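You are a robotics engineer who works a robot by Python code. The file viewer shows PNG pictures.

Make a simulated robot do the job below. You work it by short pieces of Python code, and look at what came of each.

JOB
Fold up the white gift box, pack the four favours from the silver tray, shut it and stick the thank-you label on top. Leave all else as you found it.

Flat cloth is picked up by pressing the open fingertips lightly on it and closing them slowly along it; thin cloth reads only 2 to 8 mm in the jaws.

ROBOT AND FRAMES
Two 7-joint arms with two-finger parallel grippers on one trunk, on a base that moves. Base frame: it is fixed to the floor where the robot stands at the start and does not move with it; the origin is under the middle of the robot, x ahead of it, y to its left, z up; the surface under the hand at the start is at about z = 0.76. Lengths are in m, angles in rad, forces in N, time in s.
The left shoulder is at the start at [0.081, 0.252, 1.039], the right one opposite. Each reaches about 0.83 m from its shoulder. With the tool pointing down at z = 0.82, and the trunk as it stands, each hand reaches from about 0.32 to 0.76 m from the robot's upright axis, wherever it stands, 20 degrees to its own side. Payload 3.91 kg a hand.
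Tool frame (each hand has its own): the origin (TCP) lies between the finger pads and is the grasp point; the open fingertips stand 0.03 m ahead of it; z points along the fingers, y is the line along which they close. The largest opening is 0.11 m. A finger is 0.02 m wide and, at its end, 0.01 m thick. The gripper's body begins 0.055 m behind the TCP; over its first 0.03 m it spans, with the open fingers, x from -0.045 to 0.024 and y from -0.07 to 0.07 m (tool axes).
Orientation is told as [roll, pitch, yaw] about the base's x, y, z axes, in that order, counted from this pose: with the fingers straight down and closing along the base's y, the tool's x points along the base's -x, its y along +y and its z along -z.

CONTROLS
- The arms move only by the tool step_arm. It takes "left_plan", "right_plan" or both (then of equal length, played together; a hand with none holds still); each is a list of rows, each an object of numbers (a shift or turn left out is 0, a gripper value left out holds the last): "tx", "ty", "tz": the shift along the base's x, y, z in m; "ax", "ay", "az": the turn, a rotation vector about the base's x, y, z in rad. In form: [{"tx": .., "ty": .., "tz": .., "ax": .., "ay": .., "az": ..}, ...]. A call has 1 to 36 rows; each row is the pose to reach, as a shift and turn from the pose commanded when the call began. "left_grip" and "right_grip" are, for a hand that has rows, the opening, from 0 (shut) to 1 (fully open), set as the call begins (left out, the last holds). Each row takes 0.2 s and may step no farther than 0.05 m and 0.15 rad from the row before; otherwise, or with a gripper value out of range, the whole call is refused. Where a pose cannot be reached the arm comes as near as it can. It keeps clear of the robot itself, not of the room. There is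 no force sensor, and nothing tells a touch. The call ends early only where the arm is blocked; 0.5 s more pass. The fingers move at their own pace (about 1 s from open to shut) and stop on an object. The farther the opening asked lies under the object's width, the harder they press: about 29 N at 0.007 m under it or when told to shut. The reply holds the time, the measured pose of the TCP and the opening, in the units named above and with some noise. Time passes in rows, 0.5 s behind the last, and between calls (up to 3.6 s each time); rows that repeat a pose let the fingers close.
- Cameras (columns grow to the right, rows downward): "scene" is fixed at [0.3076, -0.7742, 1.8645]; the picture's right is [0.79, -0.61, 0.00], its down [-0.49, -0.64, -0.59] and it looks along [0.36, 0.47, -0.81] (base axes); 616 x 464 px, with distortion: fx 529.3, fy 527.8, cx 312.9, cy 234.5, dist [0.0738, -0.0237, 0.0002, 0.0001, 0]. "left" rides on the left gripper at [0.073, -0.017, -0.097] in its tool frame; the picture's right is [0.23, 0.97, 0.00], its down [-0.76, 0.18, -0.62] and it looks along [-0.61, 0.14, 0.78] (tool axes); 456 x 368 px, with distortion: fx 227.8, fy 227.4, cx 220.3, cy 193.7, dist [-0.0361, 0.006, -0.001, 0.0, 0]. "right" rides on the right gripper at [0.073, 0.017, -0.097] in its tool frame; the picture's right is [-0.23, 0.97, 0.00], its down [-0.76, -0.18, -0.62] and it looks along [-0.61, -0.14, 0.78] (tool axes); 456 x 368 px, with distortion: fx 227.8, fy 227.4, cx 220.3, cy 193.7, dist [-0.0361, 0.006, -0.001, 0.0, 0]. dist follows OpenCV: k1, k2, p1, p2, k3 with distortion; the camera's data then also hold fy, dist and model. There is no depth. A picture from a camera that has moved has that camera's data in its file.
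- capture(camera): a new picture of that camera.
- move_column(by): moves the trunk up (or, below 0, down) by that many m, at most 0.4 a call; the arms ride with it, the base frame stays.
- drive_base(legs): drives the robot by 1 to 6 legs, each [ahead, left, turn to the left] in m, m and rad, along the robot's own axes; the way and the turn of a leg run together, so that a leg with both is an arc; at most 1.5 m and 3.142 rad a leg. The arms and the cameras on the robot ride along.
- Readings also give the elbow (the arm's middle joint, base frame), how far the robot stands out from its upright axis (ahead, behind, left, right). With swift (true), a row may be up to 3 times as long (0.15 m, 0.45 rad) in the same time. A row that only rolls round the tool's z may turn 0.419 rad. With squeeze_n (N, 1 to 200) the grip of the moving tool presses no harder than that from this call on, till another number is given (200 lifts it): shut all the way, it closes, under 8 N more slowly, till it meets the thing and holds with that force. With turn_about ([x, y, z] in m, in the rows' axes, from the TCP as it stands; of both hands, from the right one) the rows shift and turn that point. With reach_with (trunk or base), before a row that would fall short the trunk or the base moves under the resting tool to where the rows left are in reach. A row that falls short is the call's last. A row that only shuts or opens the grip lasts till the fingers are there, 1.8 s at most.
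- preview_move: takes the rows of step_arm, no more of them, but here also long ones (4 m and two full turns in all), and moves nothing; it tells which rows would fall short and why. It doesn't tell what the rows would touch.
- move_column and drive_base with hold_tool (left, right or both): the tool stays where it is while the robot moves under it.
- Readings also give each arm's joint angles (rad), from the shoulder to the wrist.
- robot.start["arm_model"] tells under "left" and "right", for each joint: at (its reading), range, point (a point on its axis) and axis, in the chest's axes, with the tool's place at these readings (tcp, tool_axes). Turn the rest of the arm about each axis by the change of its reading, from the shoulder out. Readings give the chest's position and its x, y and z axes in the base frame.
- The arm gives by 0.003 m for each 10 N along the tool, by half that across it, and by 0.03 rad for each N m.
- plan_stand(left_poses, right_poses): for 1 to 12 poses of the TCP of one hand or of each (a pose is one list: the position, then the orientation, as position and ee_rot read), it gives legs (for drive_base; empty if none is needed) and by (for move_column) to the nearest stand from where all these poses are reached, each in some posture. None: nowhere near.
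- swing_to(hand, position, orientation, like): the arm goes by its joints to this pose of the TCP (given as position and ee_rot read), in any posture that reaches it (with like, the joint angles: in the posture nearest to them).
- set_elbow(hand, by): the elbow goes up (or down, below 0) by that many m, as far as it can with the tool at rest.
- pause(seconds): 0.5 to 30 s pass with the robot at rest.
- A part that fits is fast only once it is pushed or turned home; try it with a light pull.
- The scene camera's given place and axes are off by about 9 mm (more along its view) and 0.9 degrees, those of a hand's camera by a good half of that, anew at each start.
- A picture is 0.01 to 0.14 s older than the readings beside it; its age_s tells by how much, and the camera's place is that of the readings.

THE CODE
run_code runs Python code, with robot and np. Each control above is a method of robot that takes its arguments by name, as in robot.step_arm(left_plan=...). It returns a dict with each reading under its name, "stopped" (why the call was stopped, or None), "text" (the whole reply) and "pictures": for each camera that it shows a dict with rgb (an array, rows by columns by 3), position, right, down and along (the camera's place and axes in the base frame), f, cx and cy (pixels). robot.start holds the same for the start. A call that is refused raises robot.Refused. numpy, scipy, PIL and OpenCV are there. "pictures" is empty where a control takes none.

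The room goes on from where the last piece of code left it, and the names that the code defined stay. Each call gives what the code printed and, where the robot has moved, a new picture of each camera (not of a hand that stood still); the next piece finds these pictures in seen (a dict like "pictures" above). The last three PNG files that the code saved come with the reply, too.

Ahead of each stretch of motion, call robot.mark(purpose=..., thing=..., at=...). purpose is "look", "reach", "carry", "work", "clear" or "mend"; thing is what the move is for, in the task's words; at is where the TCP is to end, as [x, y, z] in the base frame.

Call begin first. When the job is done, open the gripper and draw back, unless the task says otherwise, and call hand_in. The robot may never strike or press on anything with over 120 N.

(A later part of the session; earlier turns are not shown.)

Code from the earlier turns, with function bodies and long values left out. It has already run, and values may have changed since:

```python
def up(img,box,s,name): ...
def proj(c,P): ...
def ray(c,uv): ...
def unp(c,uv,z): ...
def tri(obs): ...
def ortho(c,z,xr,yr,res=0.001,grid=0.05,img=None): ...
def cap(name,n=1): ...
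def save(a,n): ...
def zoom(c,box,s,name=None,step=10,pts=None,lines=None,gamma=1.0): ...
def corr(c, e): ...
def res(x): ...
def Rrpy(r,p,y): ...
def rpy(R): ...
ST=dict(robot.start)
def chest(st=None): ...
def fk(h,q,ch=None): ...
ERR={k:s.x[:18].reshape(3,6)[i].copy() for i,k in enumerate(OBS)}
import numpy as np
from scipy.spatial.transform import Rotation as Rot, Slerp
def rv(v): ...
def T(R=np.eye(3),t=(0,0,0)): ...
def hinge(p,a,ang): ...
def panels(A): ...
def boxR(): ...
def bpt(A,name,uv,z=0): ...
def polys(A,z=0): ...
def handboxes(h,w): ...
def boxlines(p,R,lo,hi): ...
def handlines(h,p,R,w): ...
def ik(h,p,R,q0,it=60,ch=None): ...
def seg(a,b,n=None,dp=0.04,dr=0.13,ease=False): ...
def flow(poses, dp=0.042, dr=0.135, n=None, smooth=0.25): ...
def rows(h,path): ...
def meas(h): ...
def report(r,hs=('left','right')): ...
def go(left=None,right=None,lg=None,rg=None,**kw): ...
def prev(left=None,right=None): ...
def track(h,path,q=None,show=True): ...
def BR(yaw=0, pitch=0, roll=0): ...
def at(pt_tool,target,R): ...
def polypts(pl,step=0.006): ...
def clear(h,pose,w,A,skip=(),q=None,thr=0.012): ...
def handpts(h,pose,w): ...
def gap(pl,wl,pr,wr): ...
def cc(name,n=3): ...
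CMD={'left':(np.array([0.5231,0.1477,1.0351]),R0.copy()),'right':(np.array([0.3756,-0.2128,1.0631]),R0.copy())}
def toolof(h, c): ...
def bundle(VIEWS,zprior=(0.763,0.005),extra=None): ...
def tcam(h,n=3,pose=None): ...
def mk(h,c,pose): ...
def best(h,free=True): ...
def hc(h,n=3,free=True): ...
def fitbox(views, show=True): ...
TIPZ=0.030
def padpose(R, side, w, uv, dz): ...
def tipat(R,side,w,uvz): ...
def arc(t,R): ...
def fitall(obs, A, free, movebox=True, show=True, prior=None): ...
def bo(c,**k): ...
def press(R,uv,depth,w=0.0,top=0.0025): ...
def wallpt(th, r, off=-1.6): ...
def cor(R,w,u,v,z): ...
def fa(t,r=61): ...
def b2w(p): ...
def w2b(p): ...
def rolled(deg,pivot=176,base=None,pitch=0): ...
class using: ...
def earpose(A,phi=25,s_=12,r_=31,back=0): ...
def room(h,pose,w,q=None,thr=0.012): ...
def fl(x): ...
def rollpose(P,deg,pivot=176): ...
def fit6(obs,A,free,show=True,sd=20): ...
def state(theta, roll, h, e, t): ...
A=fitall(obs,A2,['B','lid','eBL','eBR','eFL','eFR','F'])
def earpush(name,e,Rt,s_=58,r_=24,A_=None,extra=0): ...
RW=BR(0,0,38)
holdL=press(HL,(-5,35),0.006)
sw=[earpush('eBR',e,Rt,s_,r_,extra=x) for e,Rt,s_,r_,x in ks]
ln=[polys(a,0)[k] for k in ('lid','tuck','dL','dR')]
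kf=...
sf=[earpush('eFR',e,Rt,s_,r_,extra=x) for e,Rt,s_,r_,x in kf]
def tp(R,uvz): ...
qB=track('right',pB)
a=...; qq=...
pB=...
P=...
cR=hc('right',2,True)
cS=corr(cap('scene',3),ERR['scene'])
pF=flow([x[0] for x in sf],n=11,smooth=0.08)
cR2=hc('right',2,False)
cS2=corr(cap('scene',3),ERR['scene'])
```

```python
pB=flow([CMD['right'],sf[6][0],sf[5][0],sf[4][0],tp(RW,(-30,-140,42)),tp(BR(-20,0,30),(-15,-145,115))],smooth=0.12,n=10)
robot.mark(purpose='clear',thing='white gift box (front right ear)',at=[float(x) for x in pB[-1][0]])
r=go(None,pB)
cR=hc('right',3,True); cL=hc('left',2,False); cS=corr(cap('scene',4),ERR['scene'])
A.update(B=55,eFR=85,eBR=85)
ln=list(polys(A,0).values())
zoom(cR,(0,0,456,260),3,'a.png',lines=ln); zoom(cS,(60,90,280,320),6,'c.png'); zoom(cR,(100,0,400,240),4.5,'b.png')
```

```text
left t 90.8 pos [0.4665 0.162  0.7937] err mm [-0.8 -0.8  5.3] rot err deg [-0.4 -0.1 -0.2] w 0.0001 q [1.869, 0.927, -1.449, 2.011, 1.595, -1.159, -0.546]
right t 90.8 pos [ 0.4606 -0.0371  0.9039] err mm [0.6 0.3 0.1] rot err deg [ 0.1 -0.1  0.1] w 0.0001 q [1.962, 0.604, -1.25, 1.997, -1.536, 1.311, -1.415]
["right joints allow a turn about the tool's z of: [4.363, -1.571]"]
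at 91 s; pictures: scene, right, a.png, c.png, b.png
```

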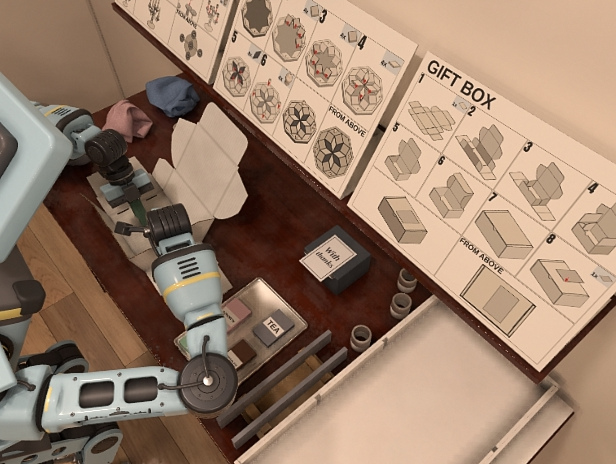

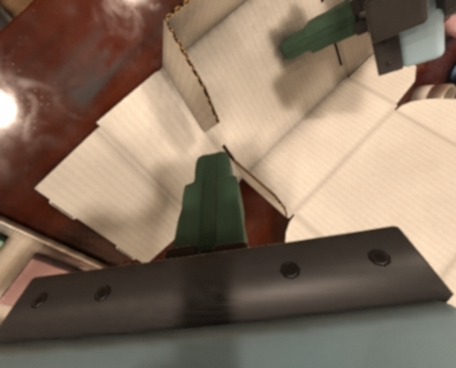

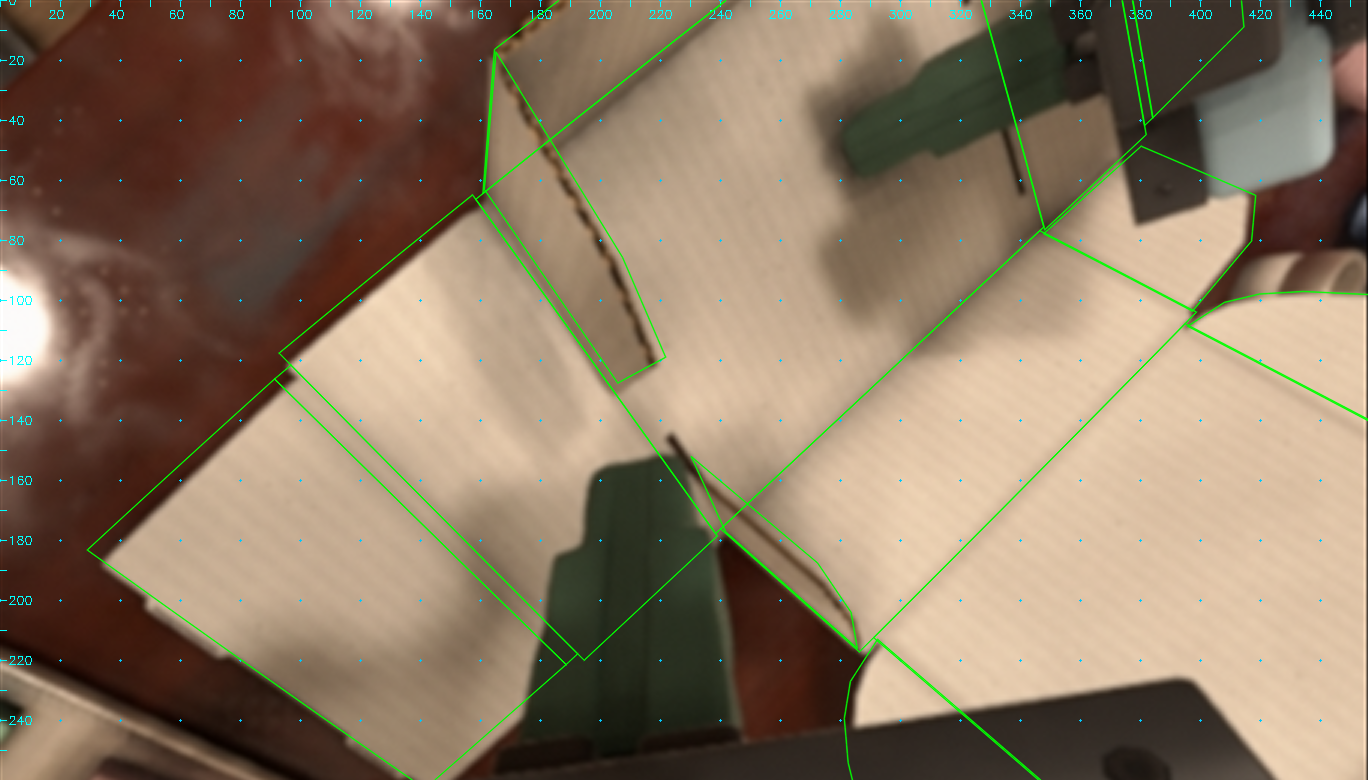

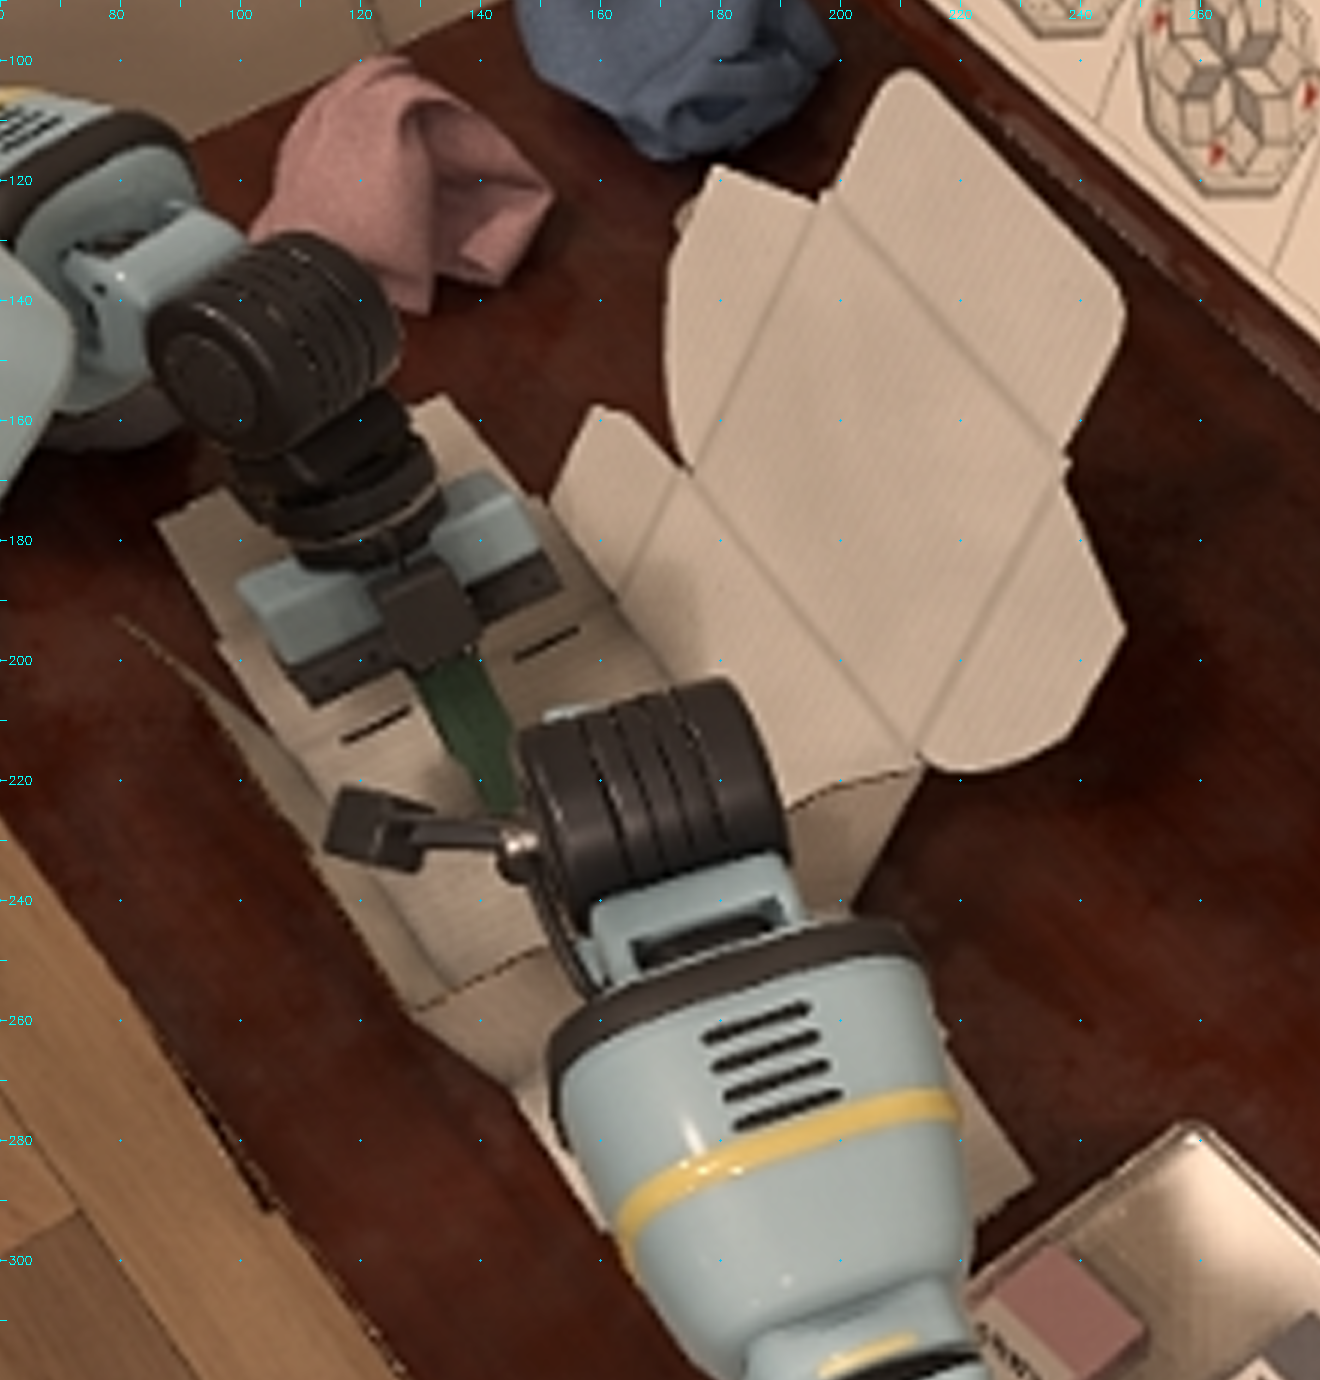

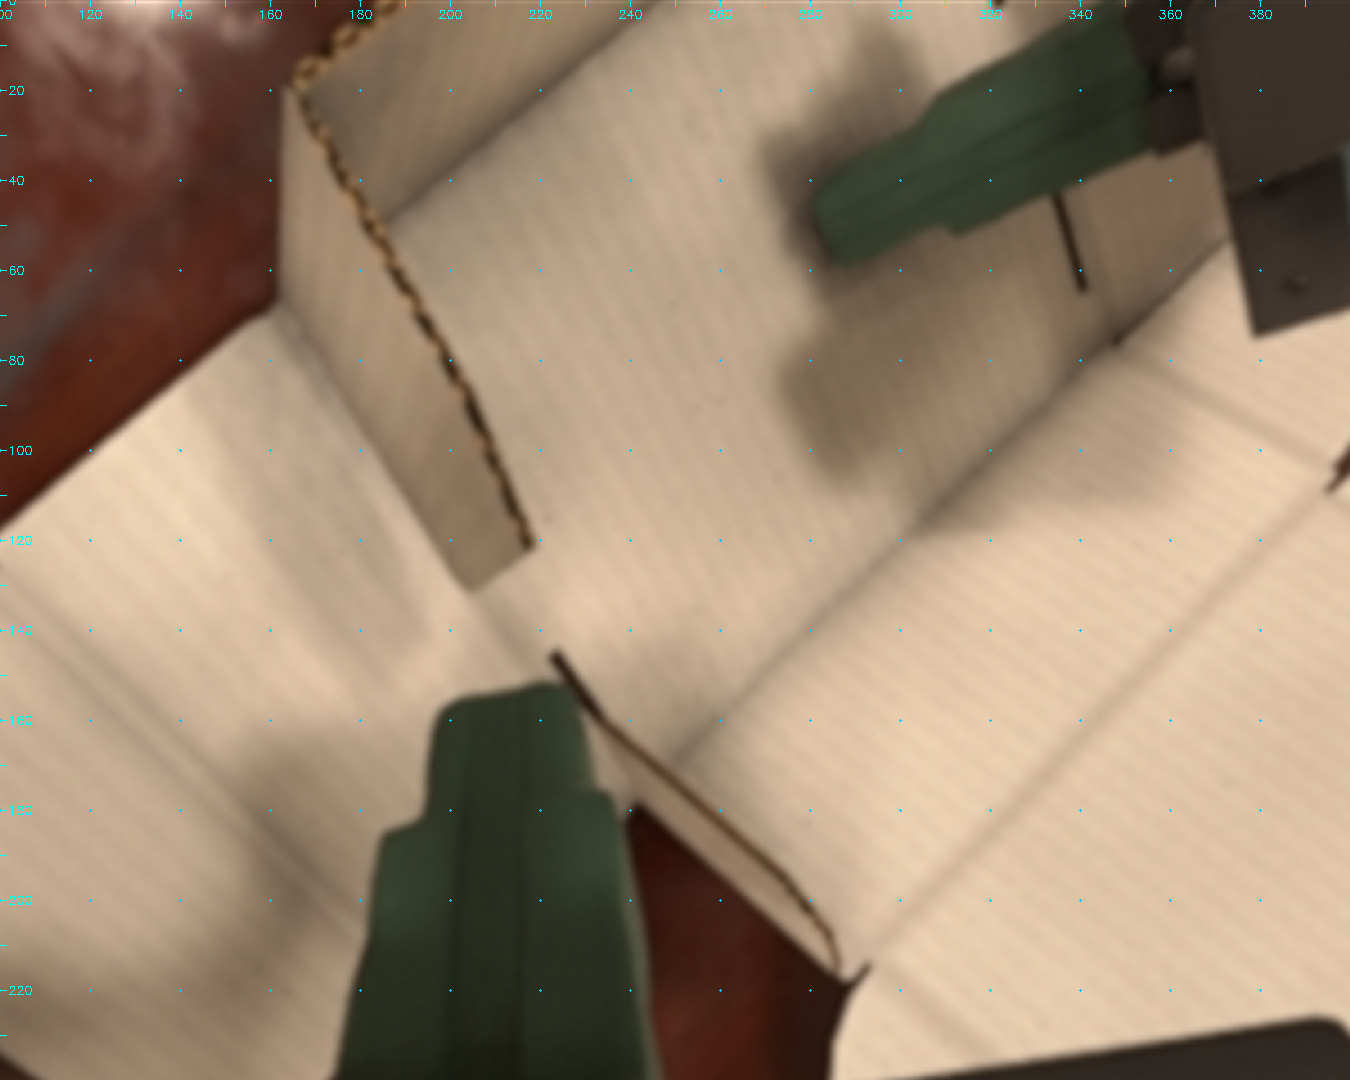

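```python
obs=bo(cS,sLf0=(117,213.7),sLf1=(128,208.5),sLb0=(145.7,200),sLb1=(156.5,194.7))+bo(cR,sLb1=(340.7,65),cLb=(348,76.5))
obs+=[(cS,'B',(155,97,0),(175,168.5)),(cS,'B',(155,-97,0),(213,216.5)),(cR,'B',(155,-97,1.3),(293.3,214.5)),(cR,'B',(155,97,1.3),(395,109)),(cS,'dL',(272.7,166.5,0),(179.3,117.5)),(cS,'dR',(272.7,-166.5,0),(247.7,195)),(cS,'lid',(305,-96,0),(238.3,167)),(cS,'eBL',(136,176.7,0),(159.3,157.5)),
(cS,'eFL',(-136,176.7,0),(79.5,192.5)),(cS,'iL',(-70.5,267.3,1.3),(86,177)),(cS,'iL',(70.5,267.3,1.3),(134,155.7)),(cS,'iR',(70.5,-267.3,1.3),(232.3,287)),(cR,'iR',(-70.5,-267.3,1.3),(33.7,188.3)),(cR,'oR',(-77.5,-185.8,1.3),(96.5,122)),
(cR,'F',(-153.7,-104.5,0),(165.5,17.5)),(cS,'F',(-153.7,-104.5,0),(128.7,258.3)),(cR,'eFR',(-136,-176.7,0),(218,122)),(cR,'eFR',(-80,-176,-1.3),(204.7,131.3)),(cR,'eBR',(80,-176,0),(223.3,145)),(cR,'eBR',(136,-176.7,0),(274,195)),(cS,'oL',(-77.5,185.8,1.3),(96.3,197.5))]
A=fitall(obs,A,['B','lid','eBL','eBR','eFL','eFR','F','oL','oR'])
```

```text
box [0.4798 0.1229] -0.63 {'B': np.float64(55.4), 'lid': np.float64(-4.1), 'eBL': np.float64(-3.4), 'eBR': np.float64(83.7), 'eFL': np.float64(-13.9), 'eFR': np.float64(82.6), 'F': np.float64(74.1), 'oL': np.float64(0.5), 'oR': np.float64(-0.7)} res [ 0.1 -0.3  0.4 -0.5 -0.  -0.3 -0.  -0.1  1.  -0.1 -0.3  1.3 -0.9  0.4
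 -2.  -0.9  0.  -0.9  2.1 -1.7  0.3 -0.8  0.1  0.7 -0.2 -0.5  0.  -0.3
 -0.4 -0.4  0.1  0.1  0.4  0.1 -0.2  0.4 -1.7 -1.4 -2.1 -0.6 -1.4  0.4
 -0.4  0.2  1.4  0.4 -1.   0.5  6.6  9.8 -2.1 -5.1 -0.5 -0.7]
at 91 s; pictures: none, as the robot has not moved
```

```python
A.update(lid=-3,eBL=-2,oL=0,oR=0,eBR=83,eFR=83)
def eartop(name,wall,a=None,s_=40):
    a=dict(a or A); a[name[1]]=wall; su=1 if name[1]=='B' else -1; sv=1 if name[2]=='L' else -1
    return bpt(a,name,(su*(76+73.5),sv*(104.5+s_)))
def twotip(pb,pitch,w,roll=6,pre=0.0):
    R=BR(-90,pitch,roll); return at((0,w/2,TIPZ),pb-[0,0,pre],R)
k0=twotip(eartop('eBR',55.4),3,0.11,pre=-0.018)
ways=[twotip(eartop('eBR',b),pt,0.11,pre=pr) for b,pt,pr in [(55.4,3,0.0025),(62,3,0.003),(69,3,0.003),(75,2.5,0.003),(78,0.8,0.005)]]
pf=eartop('eFR',74.1); print(w2b(pf),w2b(ways[-1][0]+ways[-1][1]@[0,-0.055,TIPZ]))
p0,Rc=CMD['right']
pA=flow([CMD['right'],(0.5*(p0+k0[0])+[0,0,0.03],rv(Rot.from_matrix(k0[1]@Rc.T).as_rotvec()*0.65)@Rc),k0]); qA=track('right',pA+ways); print(len(pA))
for i,(P,k) in enumerate(zip(pA,qA)):
    o=fl(clear('right',P,0.11,A,q=k,thr=0.008))
    if o: print(i,o)
print([gap(meas('left'),0,P,0.11) for P in pA+ways])
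Aup=dict(A,F=92,B=92); pb=eartop('eBR',92); pf=eartop('eFR',92); wfin=np.linalg.norm(pb-pf); print(wfin,w2b(pb))
fin=twotip(pb,0,wfin,pre=0.006)
print(fl(clear('right',(fin[0]+[0,0,0.006],fin[1]),wfin,Aup,q=ik('right',*fin,qA[-1])[0],thr=0.015)),gap(meas('left'),0,fin,wfin),fl(clear('left',meas('left'),0,Aup,thr=0.015,q=ST['left_joint angles'])))
print(robot.preview_move(right_plan=rows('right',pA+ways+[fin]))['text'])
```

```text
[ -57.95309715 -109.37477374   81.56467298] [ -56.70164975 -109.5340861    76.70228549]
right ik worst 0.0 q [ 2.11  0.26 -1.46  1.71 -1.57  1.57 -0.12] elbow [ 0.409 -0.309  1.027]
11
[np.float64(120.6), np.float64(119.8), np.float64(119.9), np.float64(120.8), np.float64(122.6), np.float64(125.2), np.float64(114.6), np.float64(103.4), np.float64(92.5), np.float64(84.3), np.float64(82.1), np.float64(79.4), np.float64(76.5), np.float64(74.1), np.float64(72.3), np.float64(71.2)]
0.06803427513015374 [  33.75722622 -109.37477374   72.06965134]
[('lid', 'body', 5.3), ('eBR', 'f+', 0.0), ('eFR', 'f-', 0.0), ('dR', 'body', 5.2)] 71.4 [('base', 'f+', 1.2), ('base', 'f-', 1.2), ('F', 'body', 0.0)]
every row is in reach
at 91 s; pictures: scene
```

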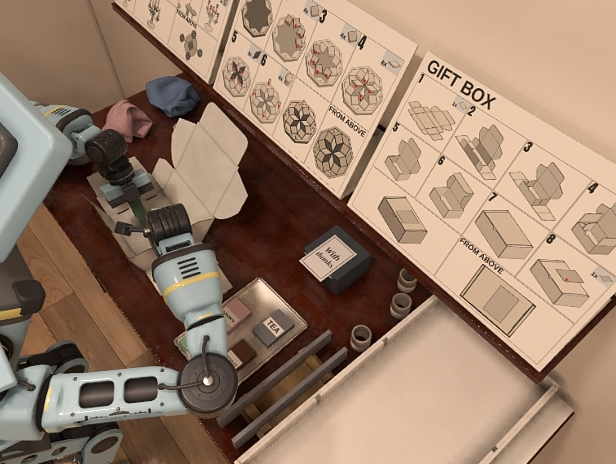

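```python
robot.mark(purpose='reach',thing='white gift box (tops of the right ears)',at=[float(x) for x in k0[0]])
r=go(None,pA,rg=1.0)
cR=hc('right',4,True); cS=corr(cap('scene',3),ERR['scene'])
pl=polys(A,0)
zoom(cR,(0,0,456,260),3,'a.png',lines=[pl[k] for k in ('eBR','eFR','base')],pts=[eartop('eBR',55.4),eartop('eFR',74.1)])
```

```text
left t 93.4 pos [0.4665 0.162  0.7937] err mm [-0.8 -0.8  5.3] rot err deg [-0.4 -0.1 -0.2] w 0.0001 q [1.873, 0.927, -1.447, 2.012, 1.597, -1.162, -0.546]
right t 93.4 pos [0.5101 0.0082 0.8961] err mm [-0.8 -0.7 -0.1] rot err deg [-0.  -0.2 -0.1] w 0.1096 q [2.168, 0.225, -1.442, 1.529, -1.492, 1.614, -0.25]
["right joints allow a turn about the tool's z of: [3.316, -2.618]"]
at 93 s; pictures: scene, right, a.png
```

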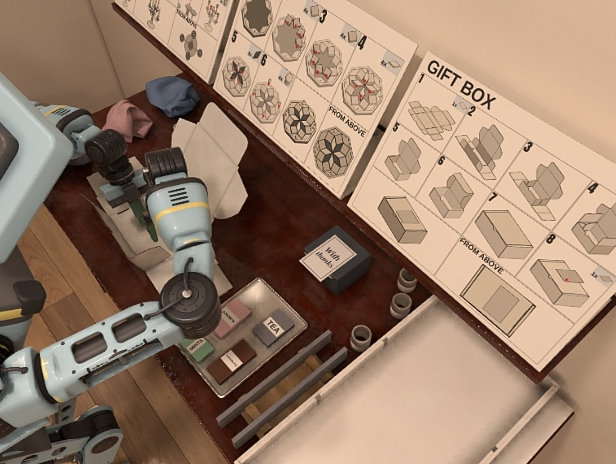

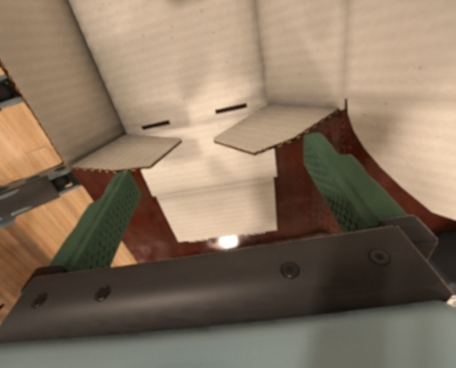

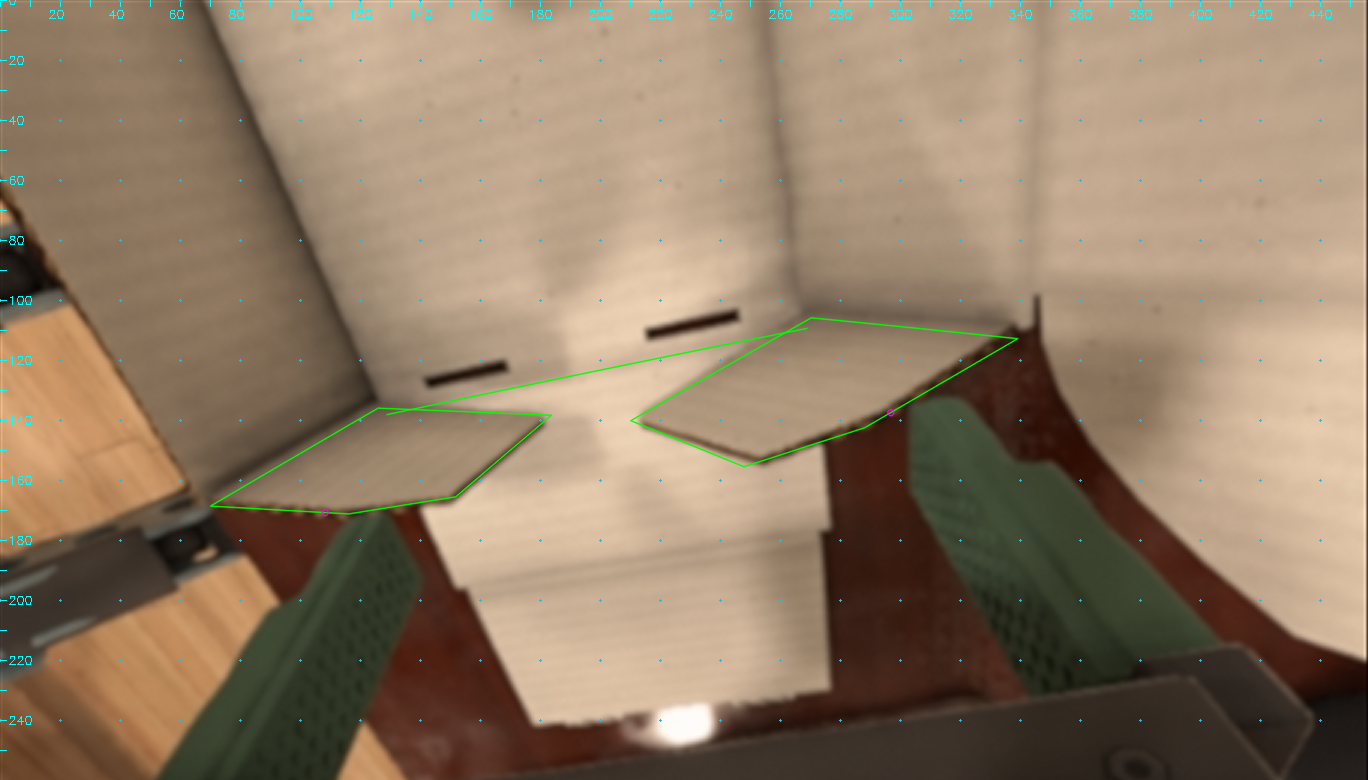

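```python
pB=flow([CMD['right'],ways[0]],n=2)+ways[1:]
robot.mark(purpose='work',thing='white gift box (draw the long walls upright)',at=[float(x) for x in fin[0]])
r=go(None,pB)
cR=hc('right',3,False); a=dict(A,B=78); pl=polys(a,0)
zoom(cR,(0,0,456,260),3,'a.png',lines=[pl[k] for k in ('eBR','eFR','base')])
```

```text
left t 95.0 pos [0.4665 0.162  0.7937] err mm [-0.8 -0.8  5.3] rot err deg [-0.4 -0.2 -0.1] w 0.0001 q [1.873, 0.927, -1.447, 2.012, 1.595, -1.161, -0.546]
right t 95.0 pos [0.477  0.0086 0.8738] err mm [ 0.2 -0.9  5.5] rot err deg [ 0.  -0.6  0.1] w 0.1091 q [2.133, 0.264, -1.47, 1.707, -1.564, 1.564, -0.119]
["right joints allow a turn about the tool's z of: [3.142, -2.793]"]
at 95 s; pictures: scene, right, a.png
```

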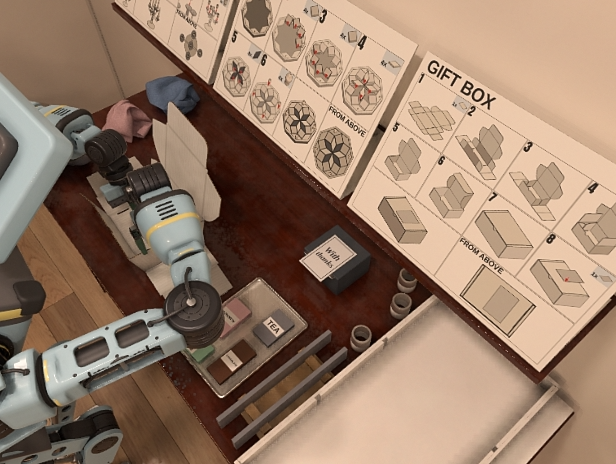

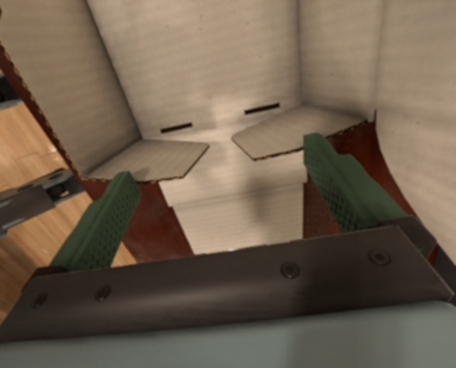

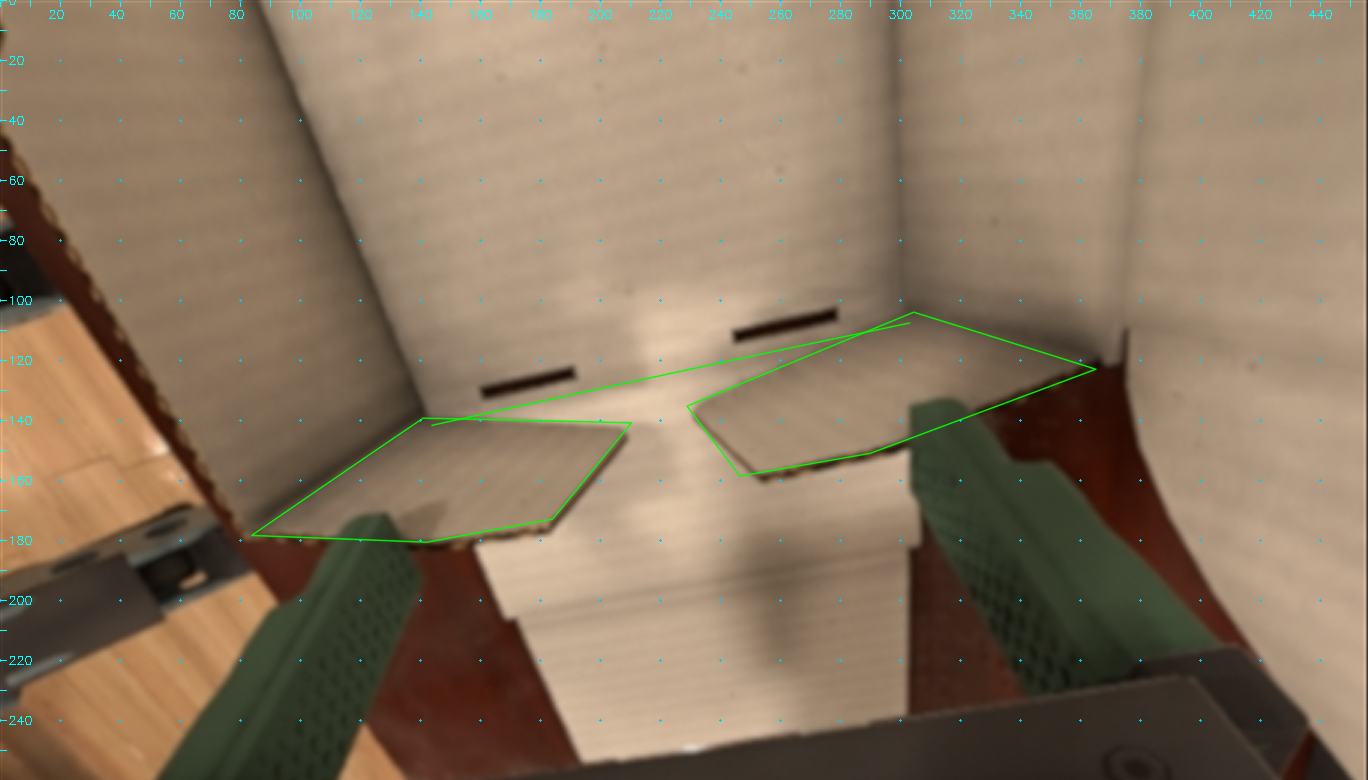

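```python
def cloud(a,skip=(),step=0.007): return np.vstack([polypts(pl,step) for n,pl in polys(a).items() if n not in skip])
def mind(h,pose,w,W,parts=None,wr=0.068):
    p,R=pose; X=(W-p)@R; X=X[(np.abs(X[:,0]-0.02)<0.14)&(np.abs(X[:,1])<0.12)&(X[:,2]<0.07)&(X[:,2]>-0.3)]
    if not len(X): return 0.04
    d=0.04
    for k,(lo,hi) in handboxes(h,w).items():
        if parts and k[0] not in parts: continue
        d=min(d,np.linalg.norm(np.maximum(np.maximum(np.array(lo)-X,X-np.array(hi)),0),axis=1).min())
    if not parts or 'w' in parts: d=min(d,np.linalg.norm(X-[0,0,-.19],axis=1).min()-wr)
    return d
Aup=dict(A,F=92,B=92)
for name,es in (('eBL',[(-2,.02),(20,0),(60,0),(100,0),(130,0),(160,0)]),('eFL',[(-13,.02),(20,0),(60,0),(100,0),(130,0),(160,0)])):
    base_=dict(Aup,eBL=83) if name=='eFL' else Aup
    Ws=[cloud(dict(base_,**{name:e})) for e,x in es]; res=[]
    for yaw in (-60,-30,0,30):
        for pitch in (-30,-20,-10,0,10):
            for roll in (-50,-35,-20):
                Rt=BR(yaw,pitch,roll); ds=[]
                for (e,x),W in zip(es,Ws):
                    P,a=earpush(name,e,Rt,58,42,A_=base_,extra=x); ds.append(mind('left',P,0,W,'bcsw'))
                res.append((min(ds[1:]),yaw,pitch,roll,np.round(np.array(ds)*1000)))
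    res.sort(key=lambda r:-r[0])
    print(name); [print(r[1:]) for r in res[:8]]
    print([r[1:] for r in sorted(res,key=lambda r:-min(r[4][:2]))[:6]])
```

```text
eBL
(0, -20, -50, array([11., 23., 32., 26., 19., 15.]))
(0, -30, -35, array([ 0., 12., 29., 26., 24., 15.]))
(0, -30, -20, array([ 0., 12., 31., 35., 33., 23.]))
(-30, -30, -20, array([ 0., 20., 27., 21., 20.,  7.]))
(30, -30, -35, array([ 0., 14., 25., 10.,  6.,  9.]))
(0, -30, -50, array([11., 28., 25., 16., 11.,  4.]))
(30, -30, -50, array([12., 28., 26.,  6.,  1.,  8.]))
(0, -10, -50, array([13., 20., 16., 29., 21.,  0.]))
[(-60, -30, -50, array([23., 23., 14.,  0.,  0.,  0.])), (30, -20, -50, array([23., 27., 29., 19.,  9.,  0.])), (30, 10, -50, array([ 40.,  23.,   0.,   0.,   0., -14.])), (-60, 10, -50, array([ 21.,  26.,  24.,   1.,   0., -14.])), (30, -10, -50, array([35., 19., 18.,  1.,  0.,  0.])), (-60, -20, -50, array([17., 39., 31., 12.,  4.,  0.]))]
eFL
(0, 0, -20, array([40., 40., 40., 37., 38., 34.]))
(-30, -10, -20, array([40., 40., 40., 39., 37., 31.]))
(30, -10, -20, array([40., 40., 40., 32., 32., 28.]))
(0, -10, -20, array([40., 40., 40., 40., 38., 28.]))
(-30, 0, -35, array([40., 40., 40., 37., 31., 28.]))
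(0, 0, -35, array([40., 40., 40., 40., 39., 26.]))
(-30, -20, -20, array([40., 40., 40., 33., 28., 26.]))
(0, -20, -20, array([40., 40., 40., 37., 27., 26.]))
[(0, 0, -20, array([40., 40., 40., 37., 38., 34.])), (-30, -10, -20, array([40., 40., 40., 39., 37., 31.])), (30, -10, -20, array([40., 40., 40., 32., 32., 28.])), (0, -10, -20, array([40., 40., 40., 40., 38., 28.])), (-30, 0, -35, array([40., 40., 40., 37., 31., 28.])), (0, 0, -35, array([40., 40., 40., 40., 39., 26.]))]
at 95 s; pictures: none, as the robot has not moved
```

```python
def chk(h,path,a,w=0.0,thr=0.006,skip=(),q0=None,rthr=0.012):
    q=track(h,path,q=q0)
    for i,(P,k) in enumerate(zip(path,q)):
        o=fl(clear(h,P,w,a,q=k,thr=thr,skip=skip))+room(h,P,w,k,thr=rthr)
        if o: print('  ',i,o)
    return q
kb=[(-2,BR(0,-8,-48),60,44,0.02),(20,BR(0,-14,-46),58,42,0),(50,BR(0,-20,-42),58,40,0),(80,BR(0,-24,-36),58,40,0),(110,BR(0,-26,-30),58,40,0),(135,BR(0,-28,-25),58,40,0),(159,BR(0,-29,-22),60,40,0)]
sb=[earpush('eBL',e,Rt,s_,r_,A_=Aup,extra=x) for e,Rt,s_,r_,x in kb]
p0,Rc=CMD['left']; l1=(p0+[0.004,0.022,0.04],BR(-84,0,-26))
pL0=flow([CMD['left'],l1],n=2)
pL1=flow([l1,tp(BR(-55,0,-33),(5,140,75)),tp(BR(-20,-4,-44),(45,215,60)),tp(kb[0][1],(105,208,48)),sb[0][0]],smooth=0.15); print(len(pL1))
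q=chk('left',pL0[1:]+pL1,Aup); print(min(gap(P,0,fin,wfin) for P in pL0+pL1+[s[0] for s in sb]))
pS=flow([s[0] for s in sb],n=10,smooth=0.08); track('left',pS,q=q[-1])
txt=robot.preview_move(left_plan=rows('left',pL0+pL1+pS))['text']; print(txt)
```

```text
14
left ik worst 0.0 q [ 1.86  1.05 -1.39  1.4   2.24 -1.12  0.17] elbow [0.263 0.526 0.987]
   1 [('lid', 'body', 5.1)]
   2 [('dL', 'body', 0.0)]
   3 [('dL', 'body', 0.0)]
   4 [('dL', 'body', 3.0)]
   11 [('pink', 'hand', 9)]
   12 [('pink', 'hand', 5)]
54.2
left ik worst 0.0001 q [ 1.96  1.02 -1.55  2.2   1.02 -1.01  1.39] elbow [0.273 0.521 1.001]
every row is in reach
at 95 s; pictures: scene
```

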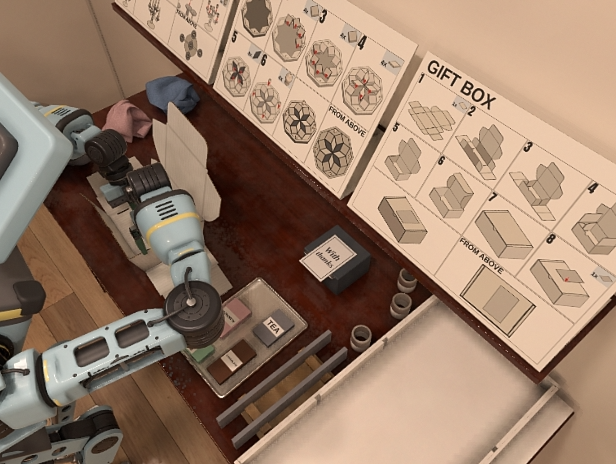

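```python
l1=(p0+[-0.006,0.022,0.04],BR(-84,0,-26))
pL0=flow([CMD['left'],l1],n=2)
pL1=flow([l1,tp(BR(-62,0,-33),(-22,135,75)),tp(BR(-24,-4,-42),(25,212,70)),tp(BR(0,-8,-45),(105,204,60)),sb[0][0]],smooth=0.15); print(len(pL1))
q=chk('left',pL0[1:]+pL1,Aup)
robot.mark(purpose='clear',thing='white gift box (base)',at=[float(x) for x in l1[0]])
r=go(pL0)
robot.mark(purpose='work',thing='white gift box (long walls upright; left hand to the back left ear)',at=[float(x) for x in fin[0]])
r=go(pL1,[fin],rg=wfin/0.11,squeeze_n=200)
cR=hc('right',3,False); cL=hc('left',3,True); cS=corr(cap('scene',3),ERR['scene']); pl=polys(Aup,0)
zoom(cR,(0,0,456,260),3,'a.png',lines=[pl[k] for k in ('eBR','eFR','base')]); zoom(cL,(0,0,456,260),3,'b.png',lines=list(pl.values())); zoom(cS,(40,90,320,340),5,'c.png',lines=list(pl.values()))
```

```text
14
left ik worst 0.0 q [ 1.86  1.05 -1.38  1.4   2.24 -1.12  0.17] elbow [0.263 0.525 0.987]
left t 95.8 pos [0.4621 0.1856 0.8274] err mm [ 0.8  0.8 -1. ] rot err deg [ 0.2 -0.2 -0. ] w 0.0001 q [1.934, 1.004, -1.419, 2.053, 1.688, -1.208, -0.483]
right t 95.8 pos [0.4772 0.0091 0.8737] err mm [ 0.4 -0.4  5.4] rot err deg [ 0.  -0.6  0.1] w 0.1091 q [2.135, 0.264, -1.47, 1.709, -1.566, 1.564, -0.117]
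["left joints allow a turn about the tool's z of: [2.443, -3.491]"]
left t 99.3 pos [0.5861 0.3085 0.8274] err mm [ 0.7 -0.   0.2] rot err deg [-0.   0.1 -0.2] w 0.0001 q [1.833, 1.049, -1.36, 1.41, 2.229, -1.122, 0.171]
right t 99.3 pos [0.4791 0.0096 0.8649] err mm [0.6 0.  6.5] rot err deg [ 0.3 -0.6  0.2] w 0.0671 q [2.115, 0.265, -1.485, 1.712, -1.595, 1.541, -0.12]
["left joints allow a turn about the tool's z of: [3.316, -2.967]", "right joints allow a turn about the tool's z of: [3.142, -2.793]"]
at 99 s; pictures: scene, right, left, a.png, b.png, c.png
```

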